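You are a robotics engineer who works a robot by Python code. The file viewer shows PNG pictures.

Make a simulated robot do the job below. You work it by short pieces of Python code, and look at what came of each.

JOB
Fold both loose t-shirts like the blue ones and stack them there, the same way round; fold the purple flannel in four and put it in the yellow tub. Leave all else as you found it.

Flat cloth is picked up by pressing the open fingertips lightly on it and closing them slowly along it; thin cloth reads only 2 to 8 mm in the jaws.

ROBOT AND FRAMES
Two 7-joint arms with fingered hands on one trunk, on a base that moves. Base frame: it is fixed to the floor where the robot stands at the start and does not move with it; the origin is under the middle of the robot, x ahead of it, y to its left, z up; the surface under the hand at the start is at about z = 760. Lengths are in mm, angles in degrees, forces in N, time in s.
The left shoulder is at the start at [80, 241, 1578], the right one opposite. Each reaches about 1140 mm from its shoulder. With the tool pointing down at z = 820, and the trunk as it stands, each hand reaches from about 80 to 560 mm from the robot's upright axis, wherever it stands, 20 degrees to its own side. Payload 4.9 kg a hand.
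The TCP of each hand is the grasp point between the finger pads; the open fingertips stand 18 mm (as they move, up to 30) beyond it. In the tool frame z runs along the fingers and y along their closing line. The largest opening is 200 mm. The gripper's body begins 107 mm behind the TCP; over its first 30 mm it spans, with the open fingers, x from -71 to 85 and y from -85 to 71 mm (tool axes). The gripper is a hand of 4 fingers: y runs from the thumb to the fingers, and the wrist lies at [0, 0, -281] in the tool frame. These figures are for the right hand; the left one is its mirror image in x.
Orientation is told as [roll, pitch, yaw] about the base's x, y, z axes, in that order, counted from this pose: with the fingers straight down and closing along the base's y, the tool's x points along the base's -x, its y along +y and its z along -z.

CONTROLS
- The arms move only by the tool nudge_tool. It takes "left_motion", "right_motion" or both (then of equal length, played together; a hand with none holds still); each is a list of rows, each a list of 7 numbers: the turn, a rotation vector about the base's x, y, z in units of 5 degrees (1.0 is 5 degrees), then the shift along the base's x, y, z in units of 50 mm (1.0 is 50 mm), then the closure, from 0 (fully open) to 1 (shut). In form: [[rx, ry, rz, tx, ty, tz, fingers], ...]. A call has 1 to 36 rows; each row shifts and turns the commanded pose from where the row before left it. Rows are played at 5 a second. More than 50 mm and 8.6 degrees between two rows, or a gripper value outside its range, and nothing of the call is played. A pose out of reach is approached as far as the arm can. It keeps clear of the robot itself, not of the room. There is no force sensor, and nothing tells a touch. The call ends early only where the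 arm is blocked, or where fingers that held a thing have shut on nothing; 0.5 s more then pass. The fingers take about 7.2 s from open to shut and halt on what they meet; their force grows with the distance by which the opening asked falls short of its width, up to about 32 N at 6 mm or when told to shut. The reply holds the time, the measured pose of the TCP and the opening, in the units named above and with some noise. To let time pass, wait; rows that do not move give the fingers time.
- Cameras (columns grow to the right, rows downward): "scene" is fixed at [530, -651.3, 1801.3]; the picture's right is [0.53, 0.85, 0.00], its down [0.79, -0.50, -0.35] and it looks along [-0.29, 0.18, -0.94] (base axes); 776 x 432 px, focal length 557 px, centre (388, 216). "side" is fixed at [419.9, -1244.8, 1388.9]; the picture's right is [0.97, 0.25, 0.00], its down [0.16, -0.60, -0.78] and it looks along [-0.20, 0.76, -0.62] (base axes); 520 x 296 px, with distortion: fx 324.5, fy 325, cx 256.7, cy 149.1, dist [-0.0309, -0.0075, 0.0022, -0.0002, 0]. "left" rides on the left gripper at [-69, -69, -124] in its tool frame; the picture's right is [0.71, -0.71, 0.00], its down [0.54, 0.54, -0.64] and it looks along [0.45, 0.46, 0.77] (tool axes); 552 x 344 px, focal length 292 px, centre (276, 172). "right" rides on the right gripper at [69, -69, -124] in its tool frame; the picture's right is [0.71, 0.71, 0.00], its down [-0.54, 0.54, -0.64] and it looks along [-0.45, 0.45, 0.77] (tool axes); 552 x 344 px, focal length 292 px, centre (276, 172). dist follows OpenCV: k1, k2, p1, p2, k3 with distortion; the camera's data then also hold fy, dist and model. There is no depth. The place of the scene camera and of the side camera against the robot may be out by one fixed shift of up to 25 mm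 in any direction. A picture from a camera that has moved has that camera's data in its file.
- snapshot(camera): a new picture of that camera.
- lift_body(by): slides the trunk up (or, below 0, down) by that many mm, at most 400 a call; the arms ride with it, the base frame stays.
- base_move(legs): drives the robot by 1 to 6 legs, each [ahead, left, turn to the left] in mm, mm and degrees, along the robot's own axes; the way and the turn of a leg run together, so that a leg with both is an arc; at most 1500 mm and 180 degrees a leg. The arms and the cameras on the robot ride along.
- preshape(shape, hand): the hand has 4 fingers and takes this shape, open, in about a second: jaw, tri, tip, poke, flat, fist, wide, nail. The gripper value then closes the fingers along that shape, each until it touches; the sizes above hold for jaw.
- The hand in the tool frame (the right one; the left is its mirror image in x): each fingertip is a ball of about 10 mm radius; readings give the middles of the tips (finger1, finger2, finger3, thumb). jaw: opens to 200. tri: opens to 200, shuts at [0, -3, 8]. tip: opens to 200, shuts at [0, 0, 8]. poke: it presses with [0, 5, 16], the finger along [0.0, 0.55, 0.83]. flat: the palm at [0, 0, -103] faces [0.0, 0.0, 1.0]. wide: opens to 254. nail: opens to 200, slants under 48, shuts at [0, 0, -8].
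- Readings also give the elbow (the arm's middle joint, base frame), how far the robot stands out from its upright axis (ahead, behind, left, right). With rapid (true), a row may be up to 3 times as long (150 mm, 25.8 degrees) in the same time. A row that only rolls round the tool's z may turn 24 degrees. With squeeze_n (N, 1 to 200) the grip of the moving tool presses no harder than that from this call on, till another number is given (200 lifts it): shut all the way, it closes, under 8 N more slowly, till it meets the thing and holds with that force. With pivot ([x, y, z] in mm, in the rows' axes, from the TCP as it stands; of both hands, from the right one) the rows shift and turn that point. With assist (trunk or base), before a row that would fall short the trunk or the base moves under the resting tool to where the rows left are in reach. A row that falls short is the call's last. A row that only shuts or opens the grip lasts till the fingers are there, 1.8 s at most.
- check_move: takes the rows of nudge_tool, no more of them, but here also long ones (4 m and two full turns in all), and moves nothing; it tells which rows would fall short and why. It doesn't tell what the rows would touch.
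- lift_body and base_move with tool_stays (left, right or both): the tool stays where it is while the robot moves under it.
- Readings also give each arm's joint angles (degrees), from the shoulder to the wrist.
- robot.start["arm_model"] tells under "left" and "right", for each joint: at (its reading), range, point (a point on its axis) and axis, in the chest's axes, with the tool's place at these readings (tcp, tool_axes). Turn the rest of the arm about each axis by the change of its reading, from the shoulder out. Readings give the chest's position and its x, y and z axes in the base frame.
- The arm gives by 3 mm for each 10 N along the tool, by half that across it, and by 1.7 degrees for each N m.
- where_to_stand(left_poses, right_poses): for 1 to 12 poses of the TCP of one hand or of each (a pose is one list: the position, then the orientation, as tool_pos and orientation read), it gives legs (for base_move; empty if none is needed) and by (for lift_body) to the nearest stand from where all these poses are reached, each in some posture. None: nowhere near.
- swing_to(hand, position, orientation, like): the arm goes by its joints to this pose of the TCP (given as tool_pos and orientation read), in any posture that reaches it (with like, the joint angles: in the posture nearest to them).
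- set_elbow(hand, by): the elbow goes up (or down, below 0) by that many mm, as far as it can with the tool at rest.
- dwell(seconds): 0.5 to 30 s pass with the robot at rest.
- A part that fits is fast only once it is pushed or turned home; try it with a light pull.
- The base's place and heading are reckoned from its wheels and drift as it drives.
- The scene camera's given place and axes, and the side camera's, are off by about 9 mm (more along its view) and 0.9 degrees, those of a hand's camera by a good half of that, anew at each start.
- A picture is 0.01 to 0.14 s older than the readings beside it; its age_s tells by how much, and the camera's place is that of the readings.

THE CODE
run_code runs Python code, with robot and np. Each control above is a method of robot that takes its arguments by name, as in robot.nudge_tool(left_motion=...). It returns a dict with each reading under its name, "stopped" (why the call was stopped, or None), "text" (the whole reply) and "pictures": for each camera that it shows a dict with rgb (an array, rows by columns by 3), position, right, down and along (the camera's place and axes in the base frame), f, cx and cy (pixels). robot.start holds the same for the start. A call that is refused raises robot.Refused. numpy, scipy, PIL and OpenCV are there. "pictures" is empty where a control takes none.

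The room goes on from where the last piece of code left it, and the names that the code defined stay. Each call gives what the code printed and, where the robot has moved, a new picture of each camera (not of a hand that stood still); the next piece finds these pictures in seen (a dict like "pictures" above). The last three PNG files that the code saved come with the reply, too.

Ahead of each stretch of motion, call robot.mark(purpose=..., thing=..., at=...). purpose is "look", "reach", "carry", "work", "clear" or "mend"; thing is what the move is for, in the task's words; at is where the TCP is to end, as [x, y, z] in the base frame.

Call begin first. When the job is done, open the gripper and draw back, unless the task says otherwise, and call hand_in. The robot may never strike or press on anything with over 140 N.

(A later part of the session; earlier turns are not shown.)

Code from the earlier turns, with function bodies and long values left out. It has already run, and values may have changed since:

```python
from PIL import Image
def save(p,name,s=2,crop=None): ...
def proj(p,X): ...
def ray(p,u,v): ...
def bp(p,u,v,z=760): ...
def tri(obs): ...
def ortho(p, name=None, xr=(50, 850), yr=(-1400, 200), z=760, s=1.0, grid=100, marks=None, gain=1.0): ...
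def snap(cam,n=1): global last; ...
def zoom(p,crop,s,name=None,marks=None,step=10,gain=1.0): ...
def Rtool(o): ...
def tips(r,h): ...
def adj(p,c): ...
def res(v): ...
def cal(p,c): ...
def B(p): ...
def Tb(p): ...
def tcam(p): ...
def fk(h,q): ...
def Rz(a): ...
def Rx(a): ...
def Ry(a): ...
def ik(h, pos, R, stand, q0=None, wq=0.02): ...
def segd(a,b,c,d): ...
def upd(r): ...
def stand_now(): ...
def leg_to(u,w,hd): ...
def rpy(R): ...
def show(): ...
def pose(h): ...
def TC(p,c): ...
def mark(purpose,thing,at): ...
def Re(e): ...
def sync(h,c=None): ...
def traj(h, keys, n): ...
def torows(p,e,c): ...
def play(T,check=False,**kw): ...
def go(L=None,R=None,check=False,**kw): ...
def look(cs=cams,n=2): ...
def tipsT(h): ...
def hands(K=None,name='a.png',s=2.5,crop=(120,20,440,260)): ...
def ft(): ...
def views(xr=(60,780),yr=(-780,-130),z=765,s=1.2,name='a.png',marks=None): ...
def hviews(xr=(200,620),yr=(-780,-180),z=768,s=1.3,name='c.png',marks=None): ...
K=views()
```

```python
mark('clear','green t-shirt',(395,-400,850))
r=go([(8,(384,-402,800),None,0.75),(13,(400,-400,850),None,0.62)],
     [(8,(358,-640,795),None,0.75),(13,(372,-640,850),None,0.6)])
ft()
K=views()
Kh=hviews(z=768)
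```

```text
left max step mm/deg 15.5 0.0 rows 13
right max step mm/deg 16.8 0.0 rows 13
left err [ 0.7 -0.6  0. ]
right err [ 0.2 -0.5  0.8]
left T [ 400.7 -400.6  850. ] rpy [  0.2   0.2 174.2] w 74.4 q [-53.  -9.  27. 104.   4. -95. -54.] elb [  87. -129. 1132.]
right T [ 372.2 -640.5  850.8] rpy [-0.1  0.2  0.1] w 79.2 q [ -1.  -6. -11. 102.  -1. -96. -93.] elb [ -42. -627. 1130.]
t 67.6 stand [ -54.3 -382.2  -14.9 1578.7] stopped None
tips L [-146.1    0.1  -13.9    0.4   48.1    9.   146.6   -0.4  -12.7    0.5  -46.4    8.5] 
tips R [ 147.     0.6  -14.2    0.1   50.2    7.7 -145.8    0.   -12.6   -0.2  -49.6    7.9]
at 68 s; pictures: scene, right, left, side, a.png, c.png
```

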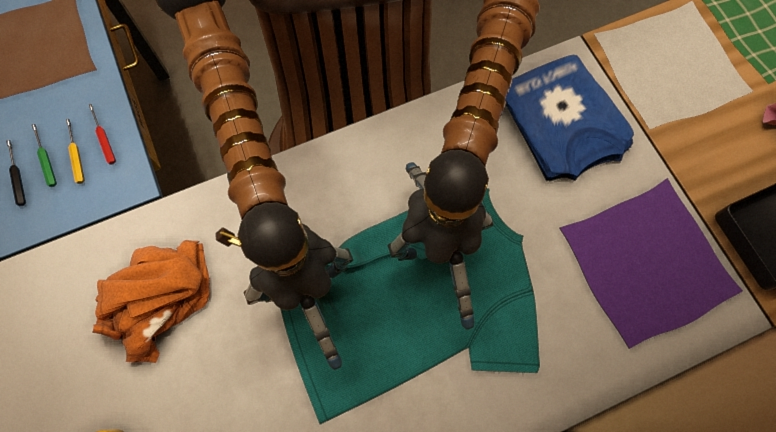

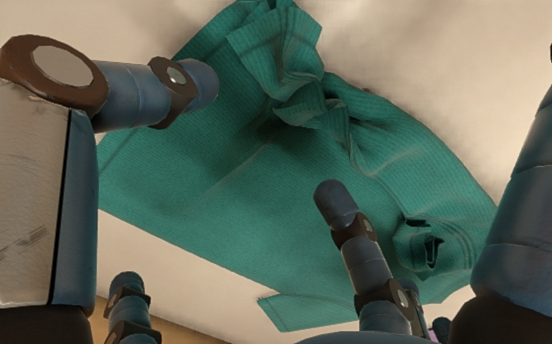

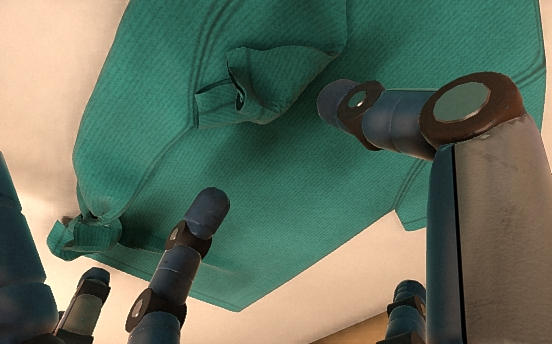

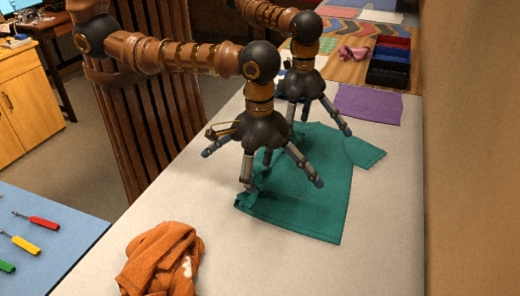

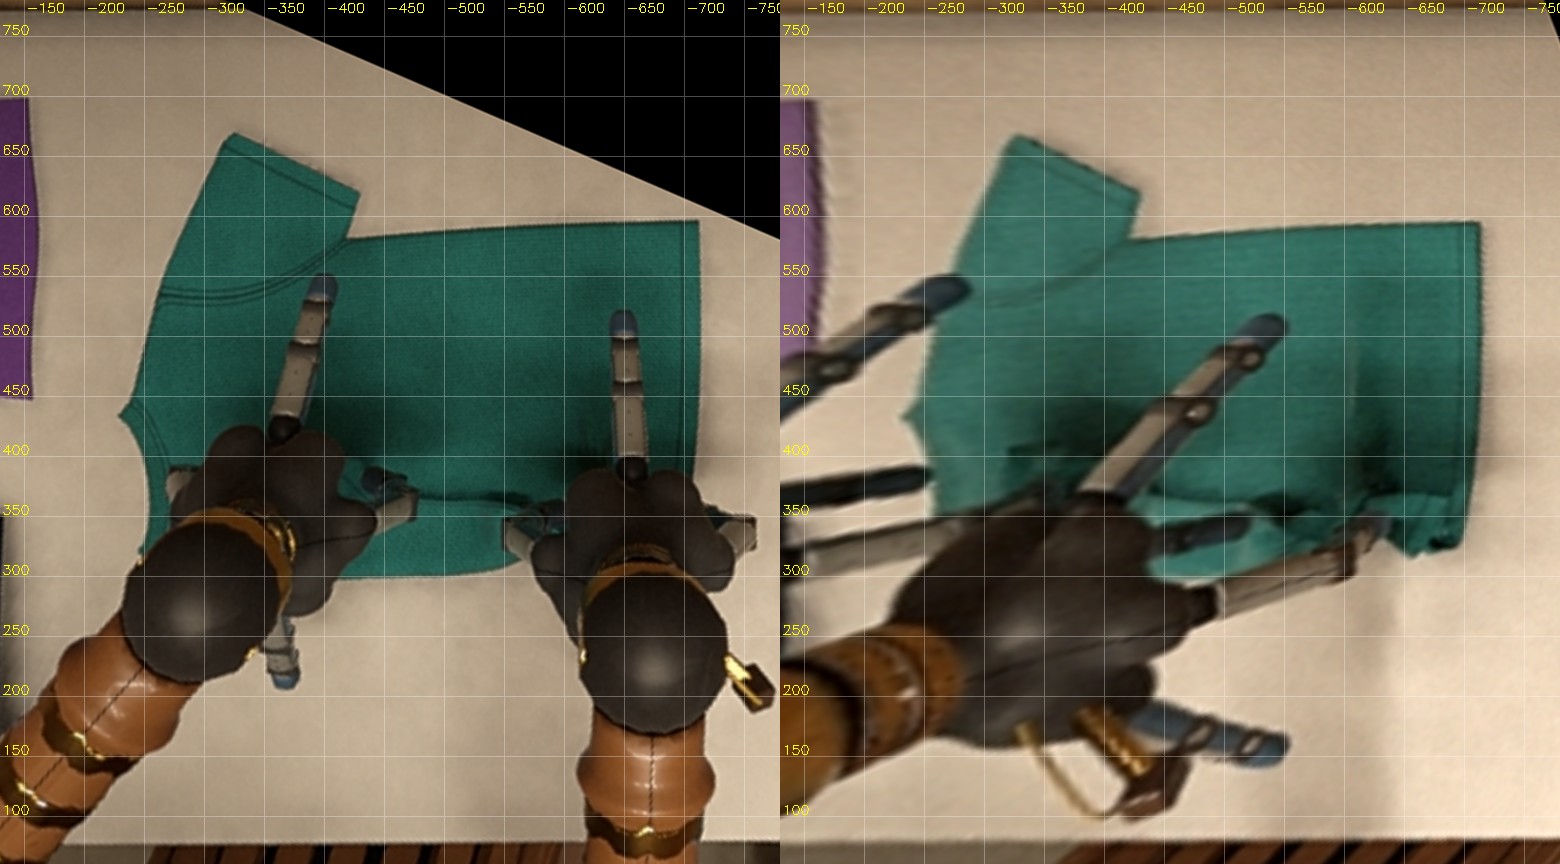

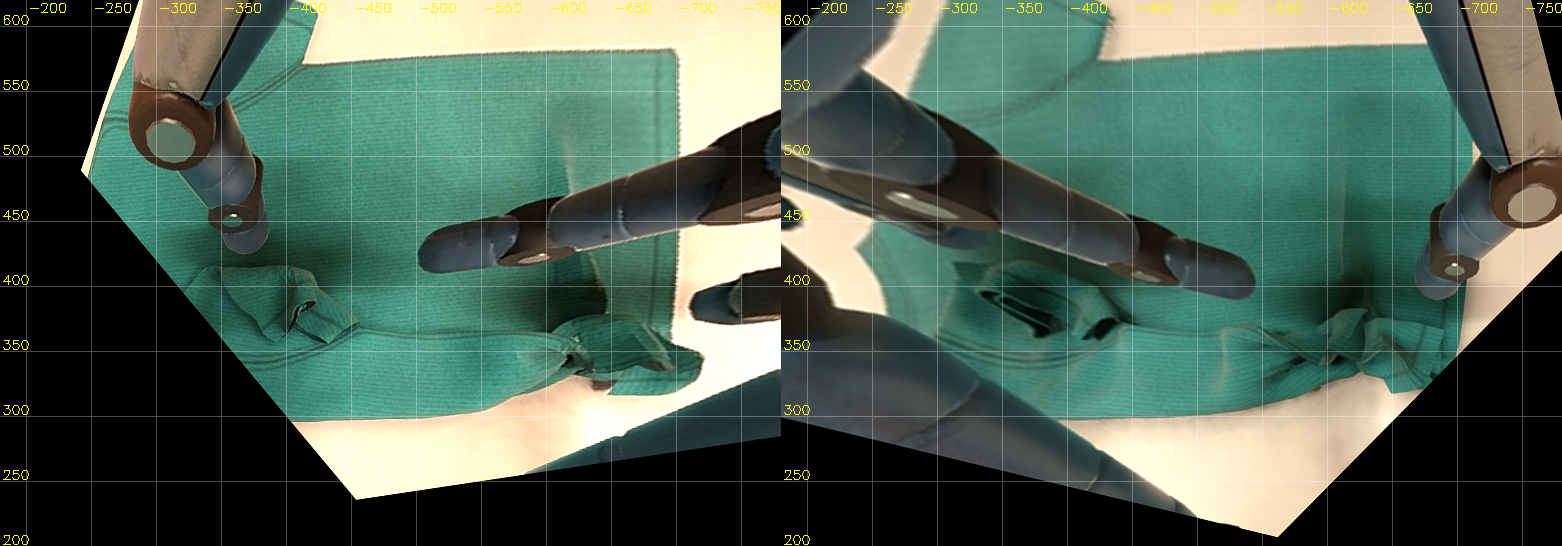

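```python
Kh=look(['left','right'],4)
zoom(Kh['right'],(160,0,500,300),4,'a.png',gain=1.7)
zoom(Kh['left'],(20,0,400,300),4,'b.png',gain=1.7)
zoom(K['side'],(210,150,310,230),12,'c.png',gain=1.6)
```

```text
at 68 s; pictures: a.png, b.png, c.png
```

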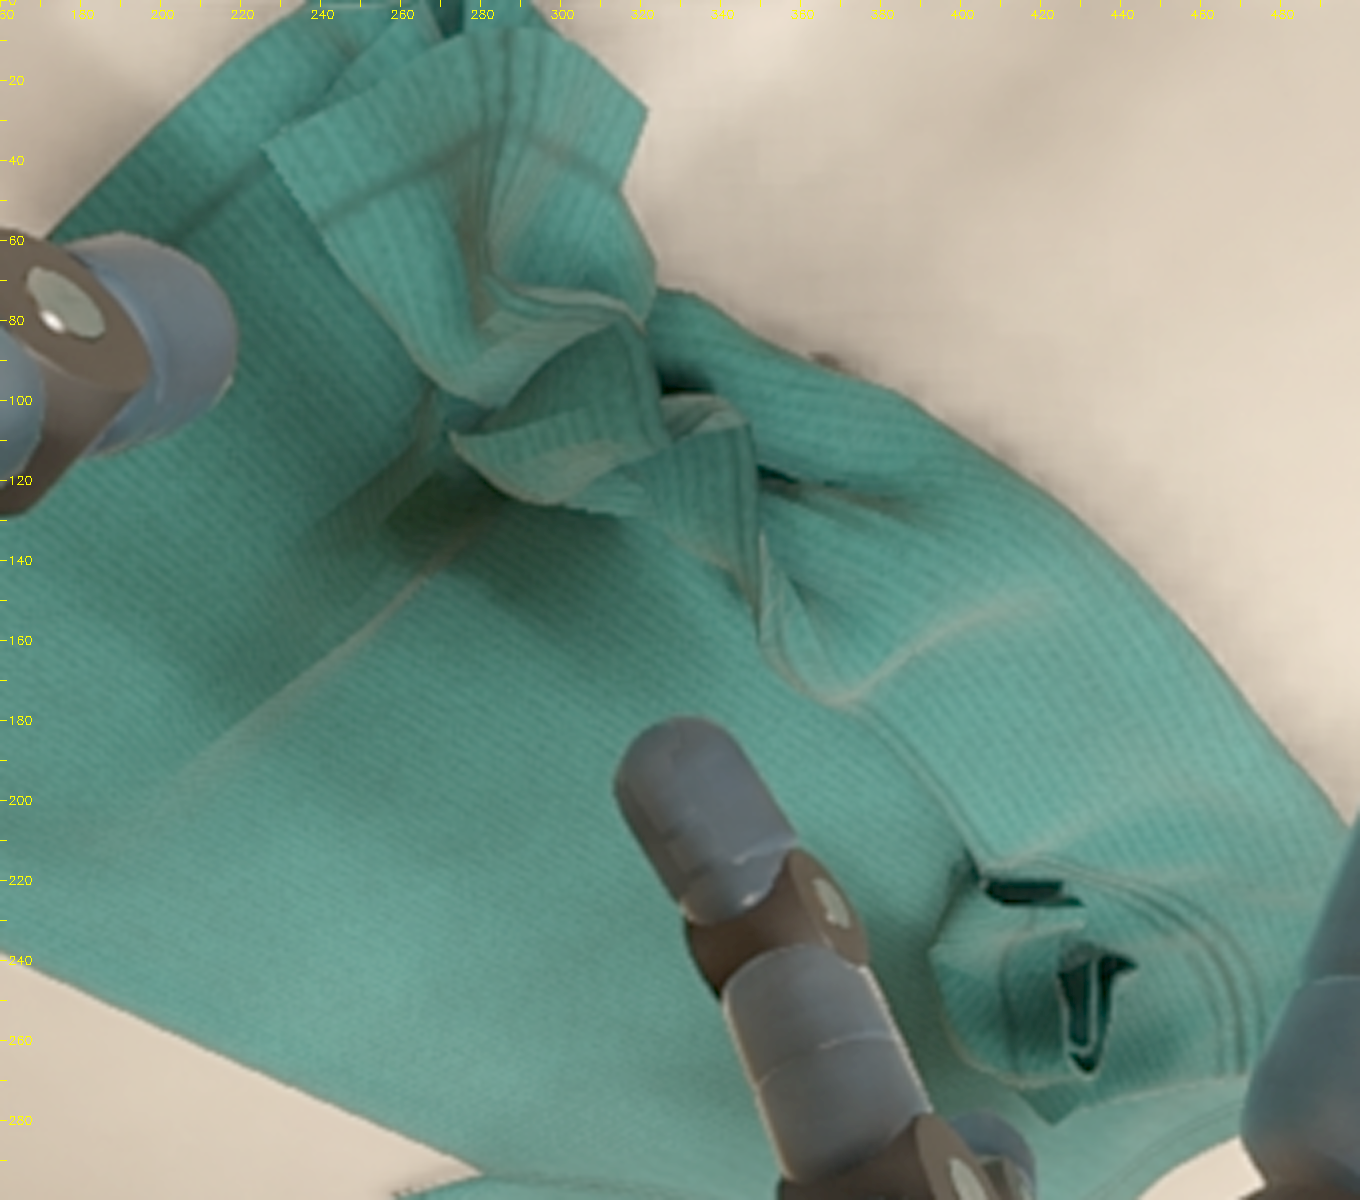

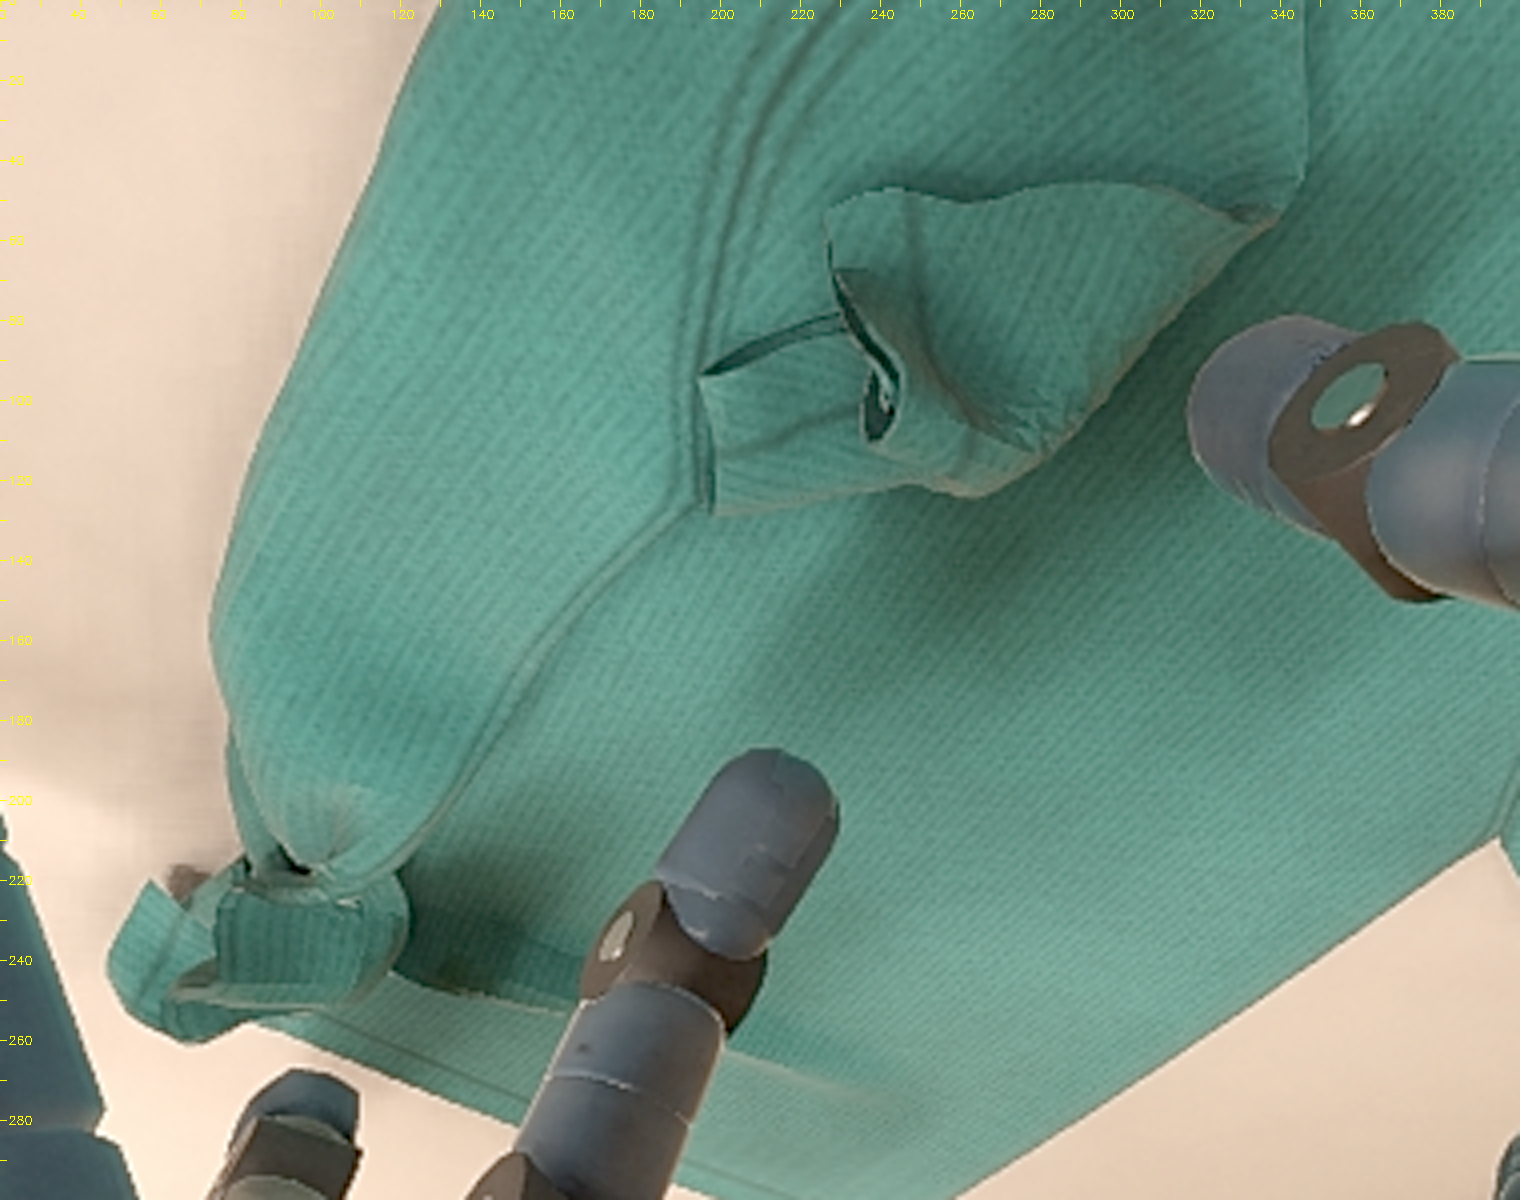

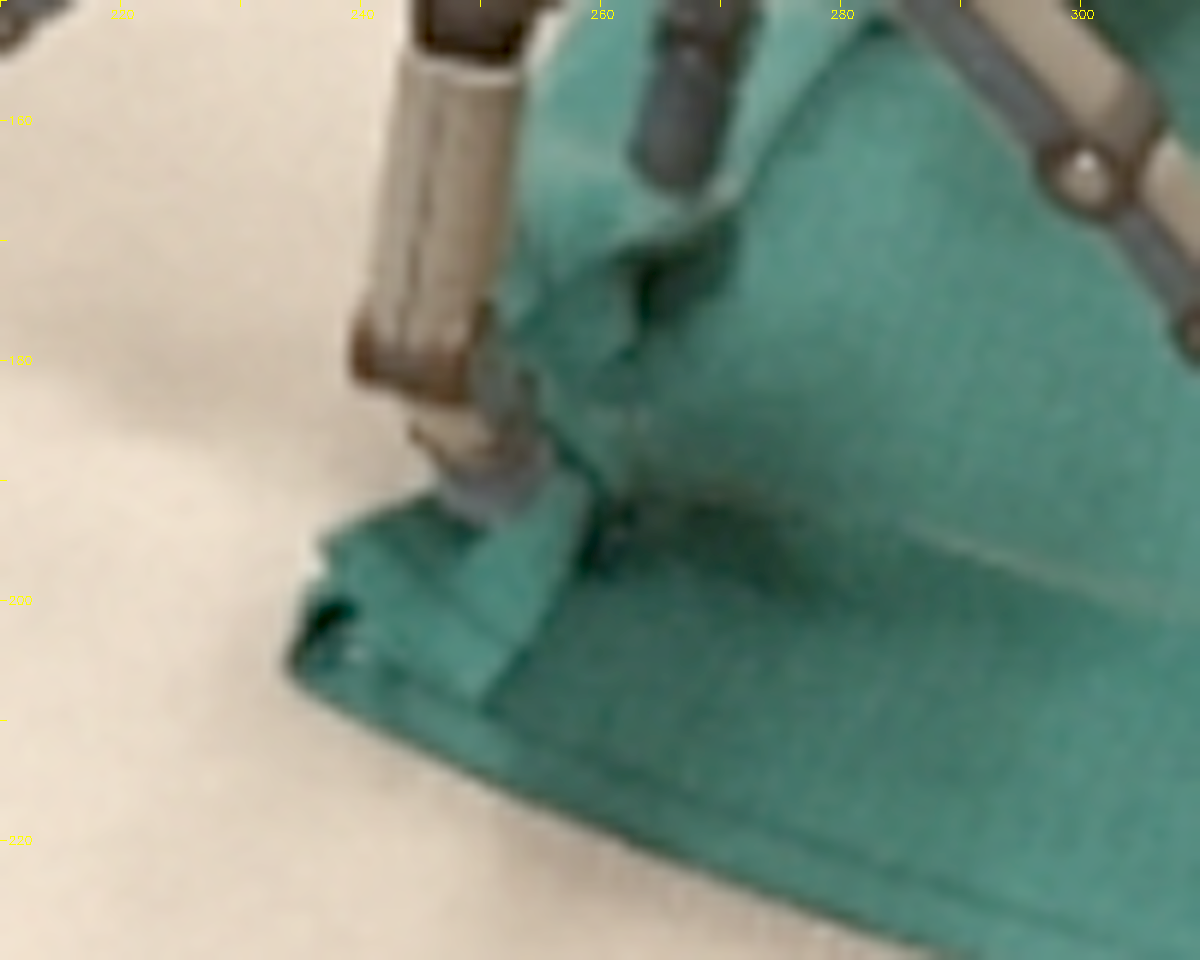

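```python
L_,R_=Kh['left'],Kh['right']
for n,l,r_ in [('hem corner',(57.5,219.7),(322,27)),('hem stitch at seam',(66,230),(314,47)),('armpit',(197,127),(405,216)),('cuff upper',(227,52),(443,241)),('cuff lower',(195,94),(430,226)),('pleat top',(240,111),(432,268)),('sleeve foldback',(340,53),(424,280)),('sleeve2',(262,124),(393,237)),('far hem',(262,312),(97,208))]:
    print(n,tri([(L_,*l),(R_,*r_)]))
print(tri([(R_,226,36),(K['side'],250,208.5)]))
print(tri([(R_,322,27),(K['side'],237,195.5)]))
print(tri([(R_,272,108),(K['side'],257,189)]))
```

```text
hem corner (array([ 317. , -649.1,  766.6]), [0.6211628014224448, 0.6211628014224845])
hem stitch at seam (array([ 328.6, -645.9,  775.6]), [0.1692051124208772, 0.16920511242084865])
armpit (array([ 370. , -452. ,  772.6]), [0.6286483504547417, 0.6286483504548627])
cuff upper (array([ 358. , -389.2,  775.4]), [1.2736826437608977, 1.2736826437609474])
cuff lower (array([ 356.2, -426.4,  777.7]), [0.8927092006605865, 0.8927092006605334])
pleat top (array([ 379.5, -402.4,  806.1]), [0.6626184861578528, 0.662618486157851])
sleeve foldback (array([ 409. , -342. ,  782.8]), [0.861646766993643, 0.8616467669935405])
sleeve2 (array([ 404.3, -419.6,  766.4]), [5.118802089839547, 5.118802089839612])
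far hem (array([ 606.7, -676.7,  761.6]), [6.544485522478296, 6.54448552247814])
(array([ 366.7, -689.4,  767.8]), [0.6885414979162682, 0.6885414979162465])
(array([ 315.8, -648.9,  757.4]), [3.209293473745419, 3.2092934737453658])
(array([ 369.4, -643.8,  796.8]), [2.0130762764146883, 2.0130762764147896])
at 68 s; pictures: none, as the robot has not moved
```

```python
mark('mend','green t-shirt',(382,-407,825))
r=go([(14,(382,-407,830),-90,0.62)],[(14,(324,-655,830),0,0.83)])
Kh2=look(['left','right'],3)
zoom(Kh2['right'],(120,30,440,270),4,'a.png',gain=1.7)
zoom(Kh2['left'],(120,0,440,240),4,'b.png',gain=1.7)
```

```text
left max step mm/deg 3.0 10.2 rows 14
right max step mm/deg 5.8 0.0 rows 14
Traceback (most recent call last):
  File "code32", line 3, in <module>
    r=go([(14,(382,-407,830),-90,0.62)],[(14,(324,-655,830),0,0.83)])
  File "code9", line 50, in go
    return play({h:traj(h,k,n) for h,k in K.items()},check,**kw)
  File "code9", line 40, in play
    r=upd(robot.nudge_tool(**a,**kw))
          ~~~~~~~~~~~~~~~~^^^^^^^^^^
Refused: row 5 steps farther than a row can; nothing moved
at 68 s; pictures: scene, side
```

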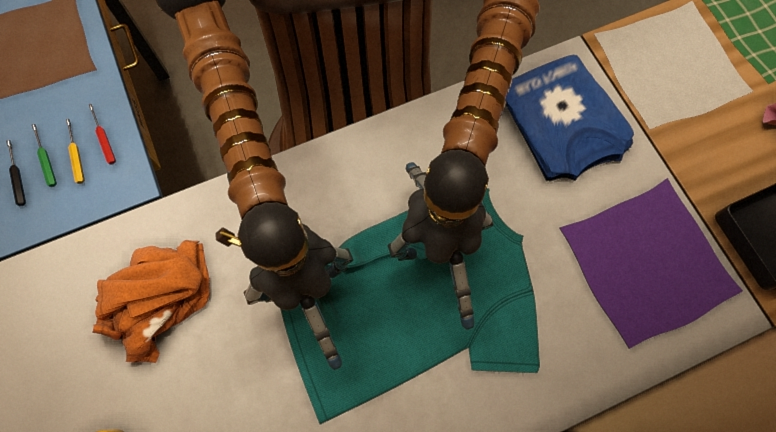

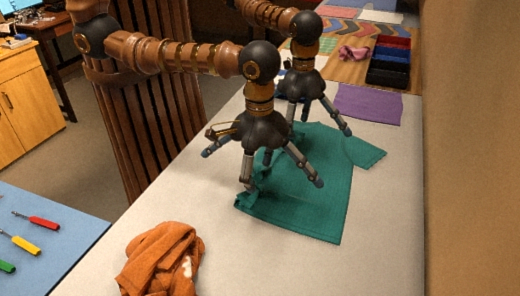

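```python
r=go([(18,(380,-407,835),-90,0.62)],[(18,(324,-655,830),0,0.83)])
Kh2=look(['left','right'],3)
zoom(Kh2['right'],(120,30,440,270),4,'a.png',gain=1.7)
zoom(Kh2['left'],(120,0,440,240),4,'b.png',gain=1.7)
```

```text
left max step mm/deg 2.2 8.0 rows 18
right max step mm/deg 4.5 0.0 rows 18
left err [ 0.1 -0.   0.4]
right err [-0.1 -0.2  1.2]
left T [ 380.1 -407.   835.4] rpy [ -0.1  -0.1 -89.8] w 74.4 q [-44. -10.  16. 103.   3. -94.  43.] elb [  73. -131. 1131.]
right T [ 323.9 -655.2  831.2] rpy [-0.1  0.2  0.1] w 35.6 q [ -0. -12.  -9. 105.  -2. -93. -96.] elb [ -88. -617. 1133.]
t 71.6 stand [ -54.3 -382.2  -14.9 1578.6] stopped None
at 72 s; pictures: scene, right, left, side, a.png, b.png
```

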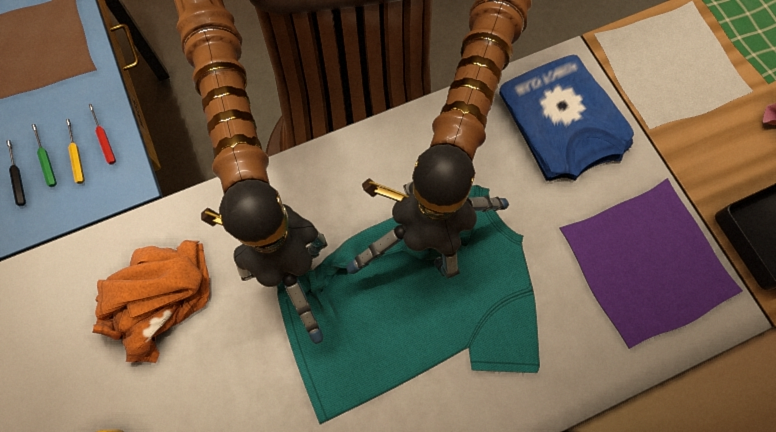

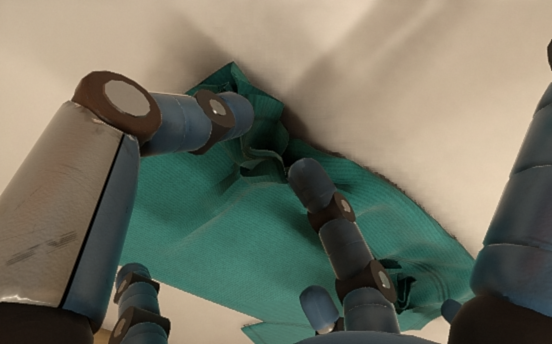

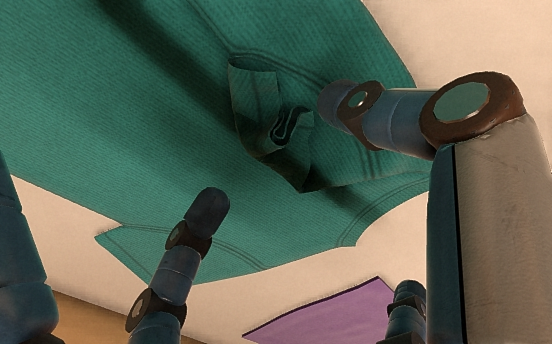

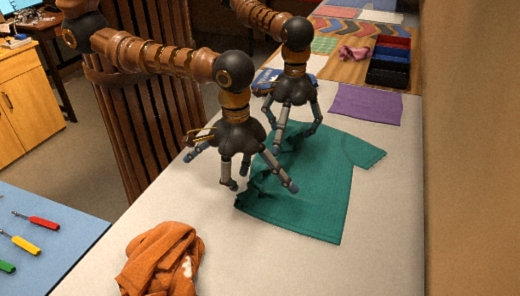

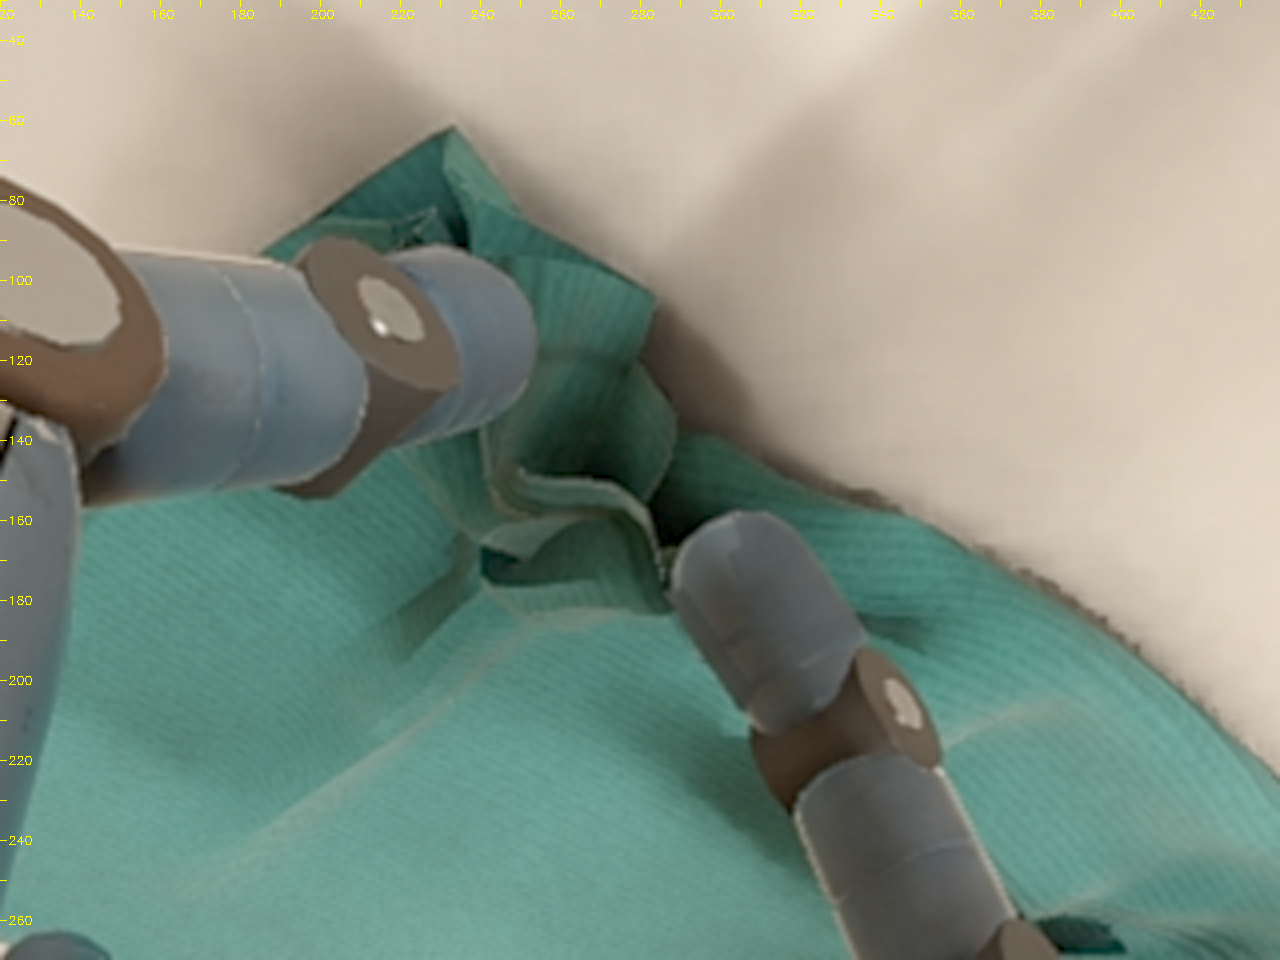

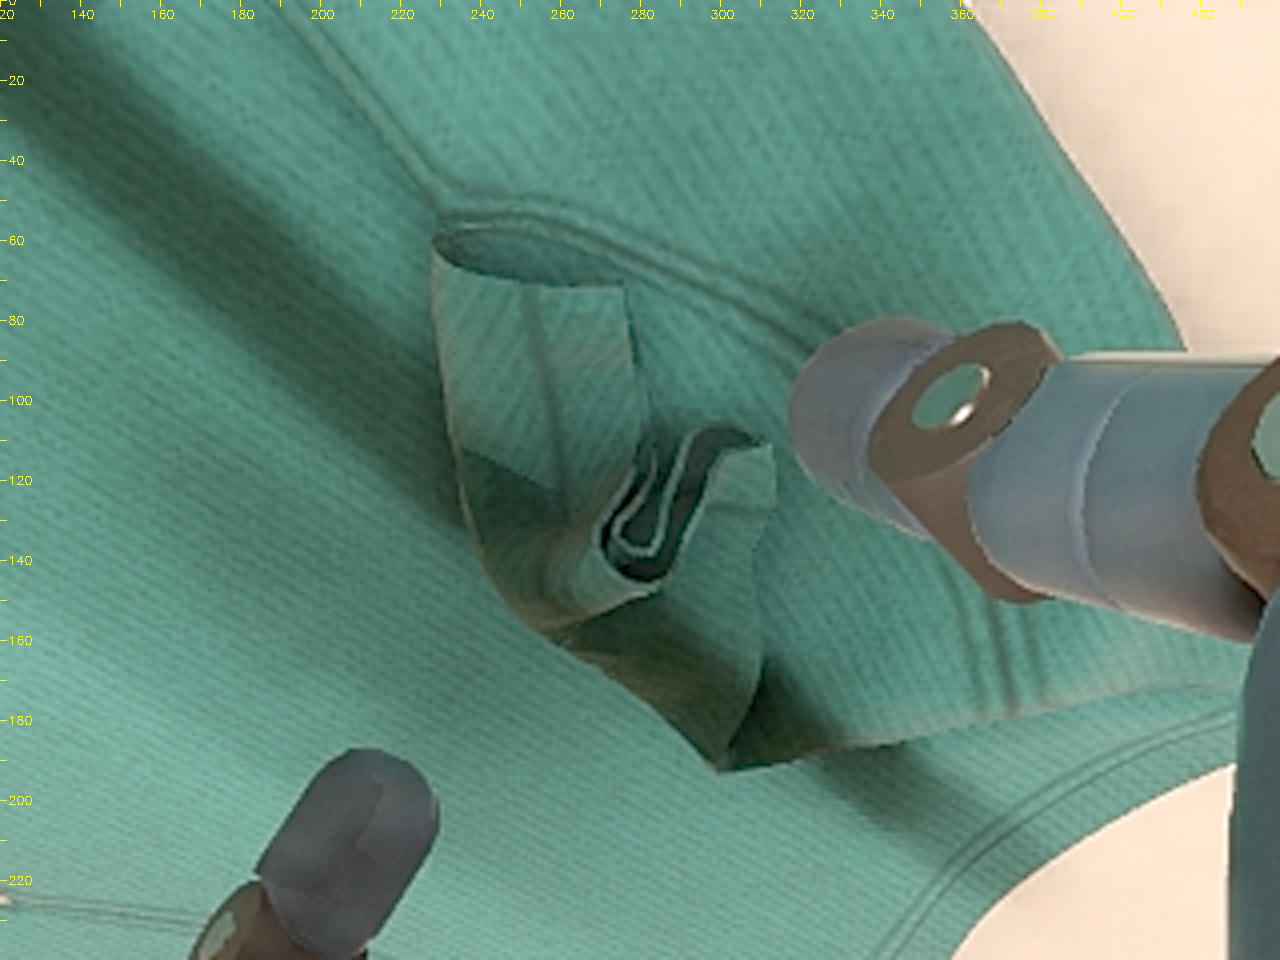

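```python
L2,R2=Kh2['left'],Kh2['right']
for n,a,b in [('corner',(322,27),(284,105)),('stitch',(314,47),(278,120)),('seam',(323.5,68),(289,134)),('hem2',(304,11),(250,84)),('pleat',(281,69),(249,147)),('seam2',(321,80),(281,157)),('x',(272,108),(240,167))]:
    print(n,tri([(R_,*a),(R2,*b)]))
for z in(765,775,785): print(bp(R2,233,61.5,z),bp(R2,289,139,z),bp(R2,238,81,z))
for n,a,b in [('armpit',(197,127),(229,55)),('lower',(195,94),(276,72)),('upper',(227,52),(312,111)),('top',(240,111),(277,145)),('fb',(340,53),(300,193))]:
    print(n,tri([(L_,*a),(L2,*b)]))
ortho(R2,'a.png',xr=(280,400),yr=(-720,-590),z=772,s=7,grid=10,gain=1.8)
```

```text
corner (array([ 317.4, -650.4,  771.4]), [0.03789344536532514, 0.0378934453651845])
stitch (array([ 329.1, -644.1,  769.3]), [0.06757403530457355, 0.0675740353046595])
seam (array([ 334.7, -625.8,  761.4]), [0.3513211493591861, 0.3513211493593124])
hem2 (array([ 319.7, -672.7,  778.9]), [5.71610111980922, 5.716101119809344])
pleat (array([ 349.2, -653.7,  791.5]), [1.433985591355287, 1.4339855913552912])
seam2 (array([ 335.1, -635.4,  799.9]), [0.2061656504649015, 0.2061656504647423])
x (array([ 382. , -632.9,  767.5]), [1.3623396290777785, 1.3623396290778895])
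[ 321.7 -692.9  765. ] [ 336.4 -624.7  765. ] [ 329.2 -682.2  765. ]
[ 318.3 -694.3  775. ] [ 332.2 -629.7  775. ] [ 325.4 -684.2  775. ]
[ 314.8 -695.7  785. ] [ 328.  -634.7  785. ] [ 321.6 -686.2  785. ]
armpit (array([ 370. , -451.7,  772.9]), [0.5733036267012026, 0.5733036267012963])
lower (array([ 355. , -425.8,  778.3]), [0.2269626805928034, 0.22696268059276936])
upper (array([ 356.7, -389. ,  775.5]), [0.039269059966522656, 0.03926905996657156])
top (array([ 378.8, -401.4,  807.8]), [1.0226514865091776, 1.0226514865090306])
fb (array([ 409.5, -342.1,  782.2]), [0.5833895913827004, 0.583389591382648])
at 72 s; pictures: a.png
```

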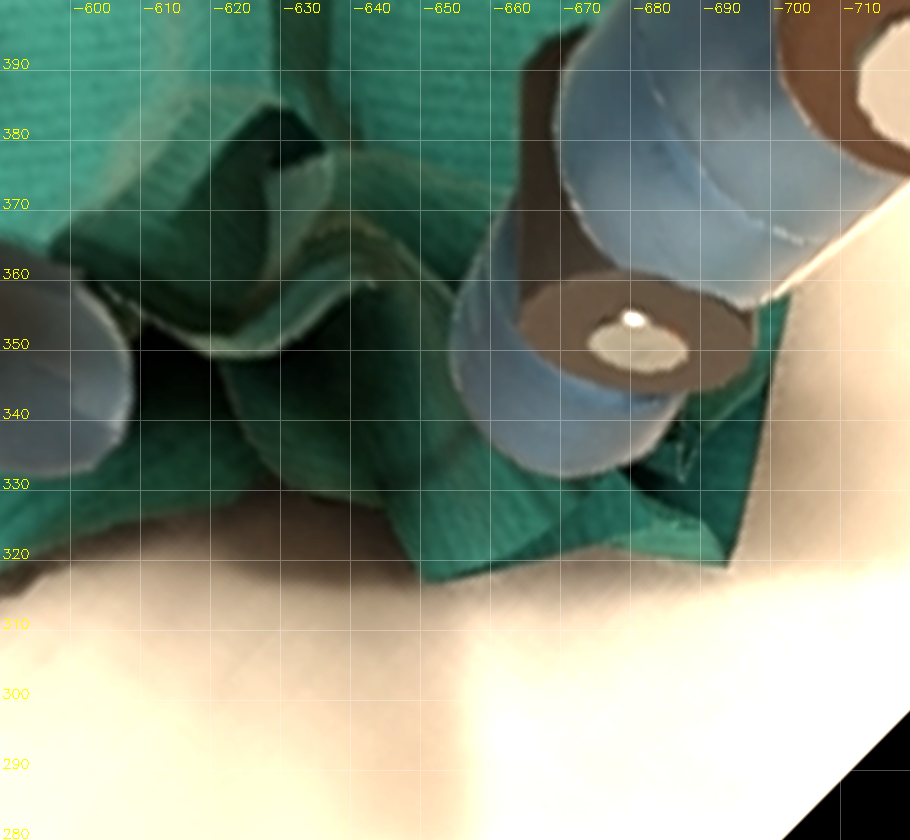

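```python
mark('mend','green t-shirt',(500,-392,797))
r=go([(5,(385,-405,796),None,None),(10,(425,-403,797),None,None),(15,(470,-397,800),None,None),(19,(505,-392,796),None,None)])
Kh3=look(['left','right'],3)
zoom(Kh3['right'],(200,130,520,344),4,'a.png',gain=1.7)
zoom(Kh3['left'],(120,0,552,240),3,'b.png',gain=1.7)
K=look(['side']); zoom(K['side'],(230,100,380,220),8,'c.png',gain=1.5)
```

```text
left max step mm/deg 11.7 0.0 rows 19
left err [ 0.3 -0.6  0.6]
left T [ 505.3 -392.6  796.6] rpy [ -0.1  -0.1 -89.8] w 74.4 q [-36.   4.  24.  85.  -1. -88.  27.] elb [ 137. -210. 1135.]
right T [ 323.9 -655.2  831.2] rpy [-0.1  0.2  0.1] w 33.6 q [ -0. -12.  -9. 105.  -2. -93. -96.] elb [ -89. -617. 1133.]
t 75.9 stand [ -54.3 -382.2  -14.9 1578.6] stopped None
at 76 s; pictures: scene, left, side, a.png, b.png, c.png
```

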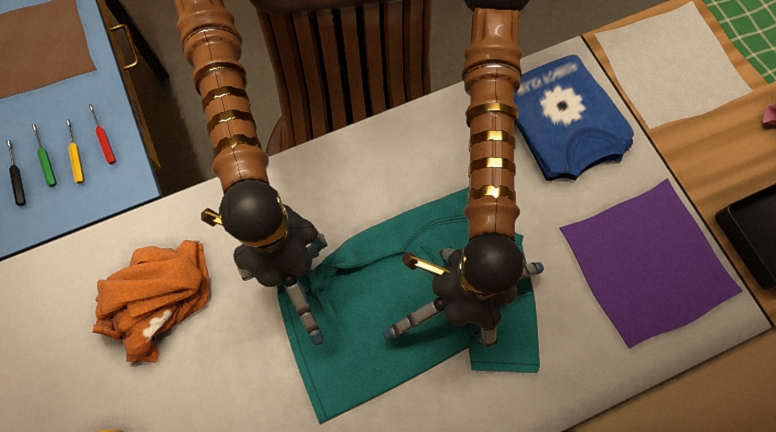

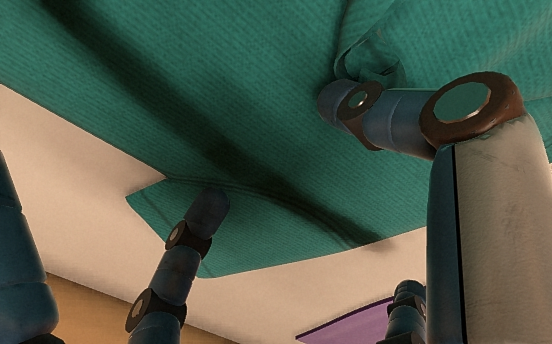

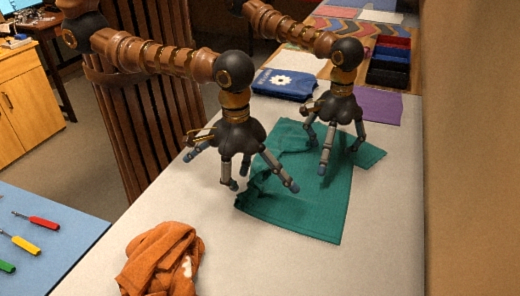

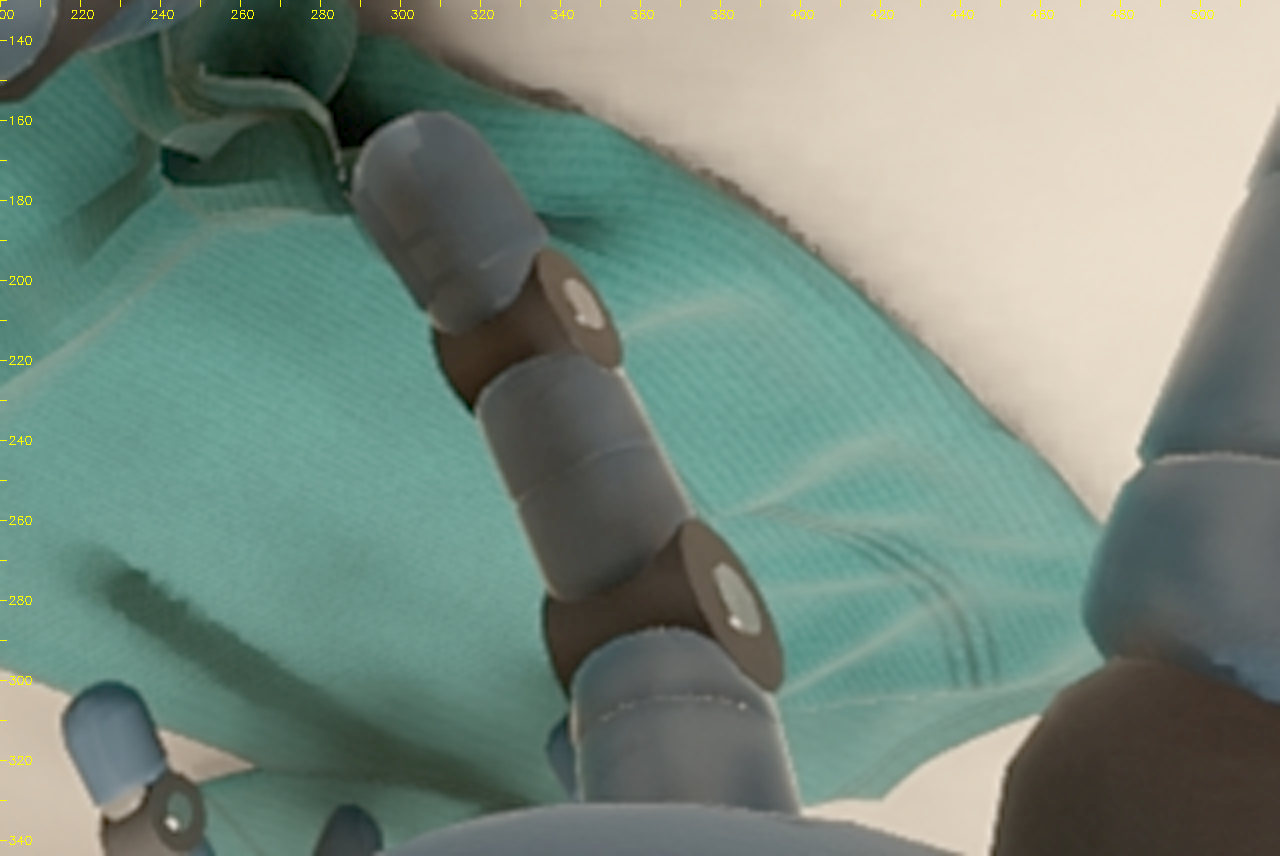

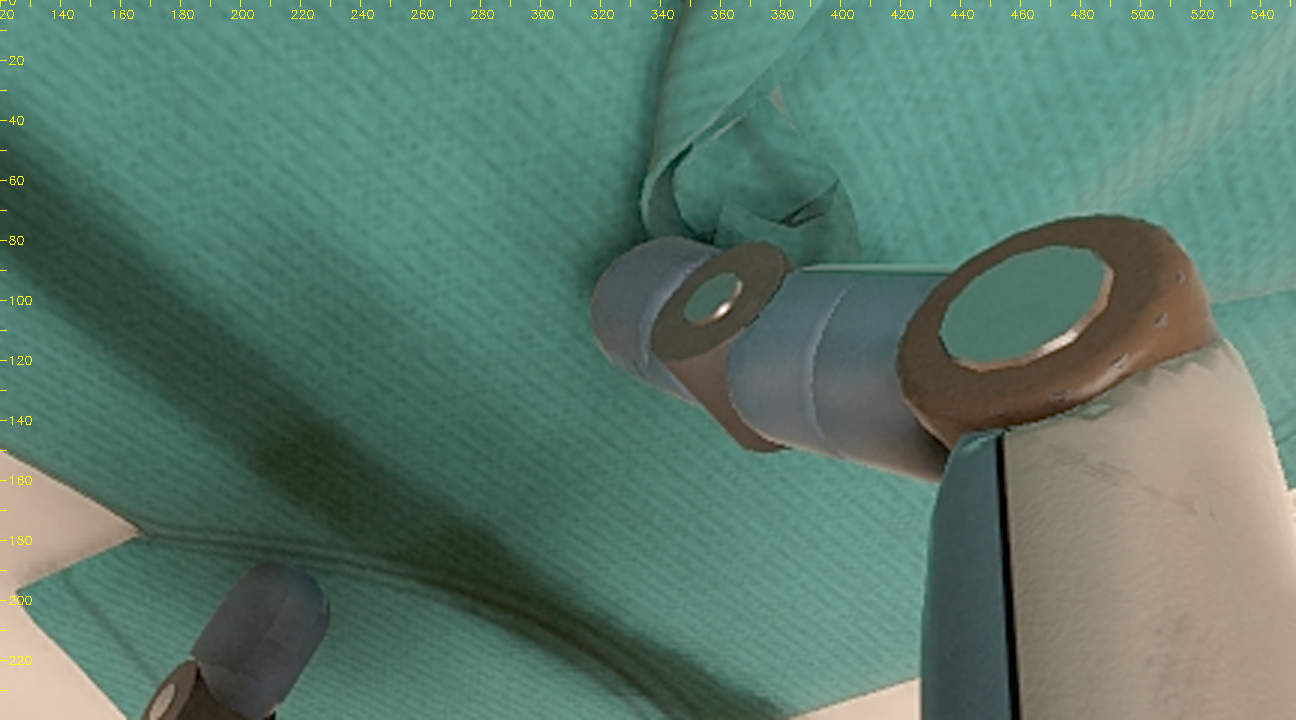

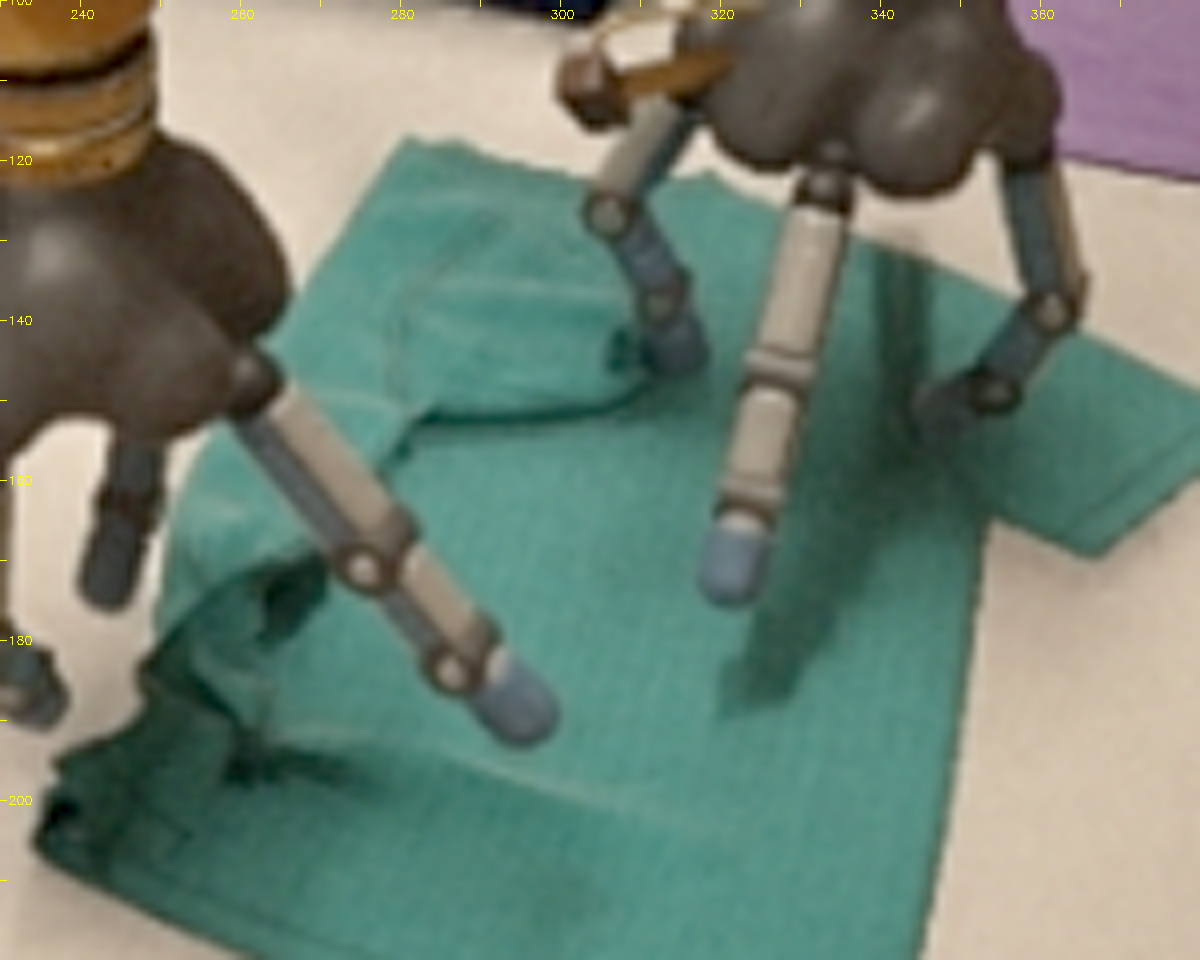

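```python
def tcp_for(tip,e,o,which='thumb'):
    s=-1 if which=='thumb' else 1
    return np.array(tip,float)-Re(e)@np.array([0,s*(10+o/2),8])
eR=(25,0,-45)
mark('mend','green t-shirt',tcp_for((322,-655,770),eR,34))
r=go([(4,(530,-385,794),None,None),(9,(570,-365,825),-85,0.72),(16,(640,-338,845),-70,0.82)],
     [(11,tcp_for((319,-656,800),eR,34),eR,None),(16,tcp_for((322,-655,769.5),eR,34),eR,None)])
print(tipsT('right'))
Kh3=look(['right','side'],3)
zoom(Kh3['right'],(120,30,440,270),4,'a.png',gain=1.7)
zoom(Kh3['side'],(210,100,400,230),7,'c.png',gain=1.5)
```

```text
left max step mm/deg 14.7 2.9 rows 16
right max step mm/deg 8.6 7.0 rows 16
left err [ 0.3  0.  -0.3]
right err [-0.4 -0.9  1.8]
left T [ 640.3 -338.   844.7] rpy [ -0.2   0.1 -70.2] w 37.6 q [-26.  19.  34.  74. -10. -90.  29.] elb [ 232. -271. 1167.]
right T [ 336.5 -641.   790. ] rpy [ 24.8  -0.2 -44.9] w 34.4 q [ 14. -18.  -8. 100.  21. -73. -72.] elb [-125. -582. 1141.]
t 79.7 stand [ -54.3 -382.2  -14.9 1578.5] stopped None
[[ 229.1 -541.6  801.3]
 [ 356.1 -621.1  793.9]
 [ 435.1 -746.   800.2]
 [ 322.3 -654.6  772. ]]
at 80 s; pictures: scene, right, left, side, a.png, c.png
```

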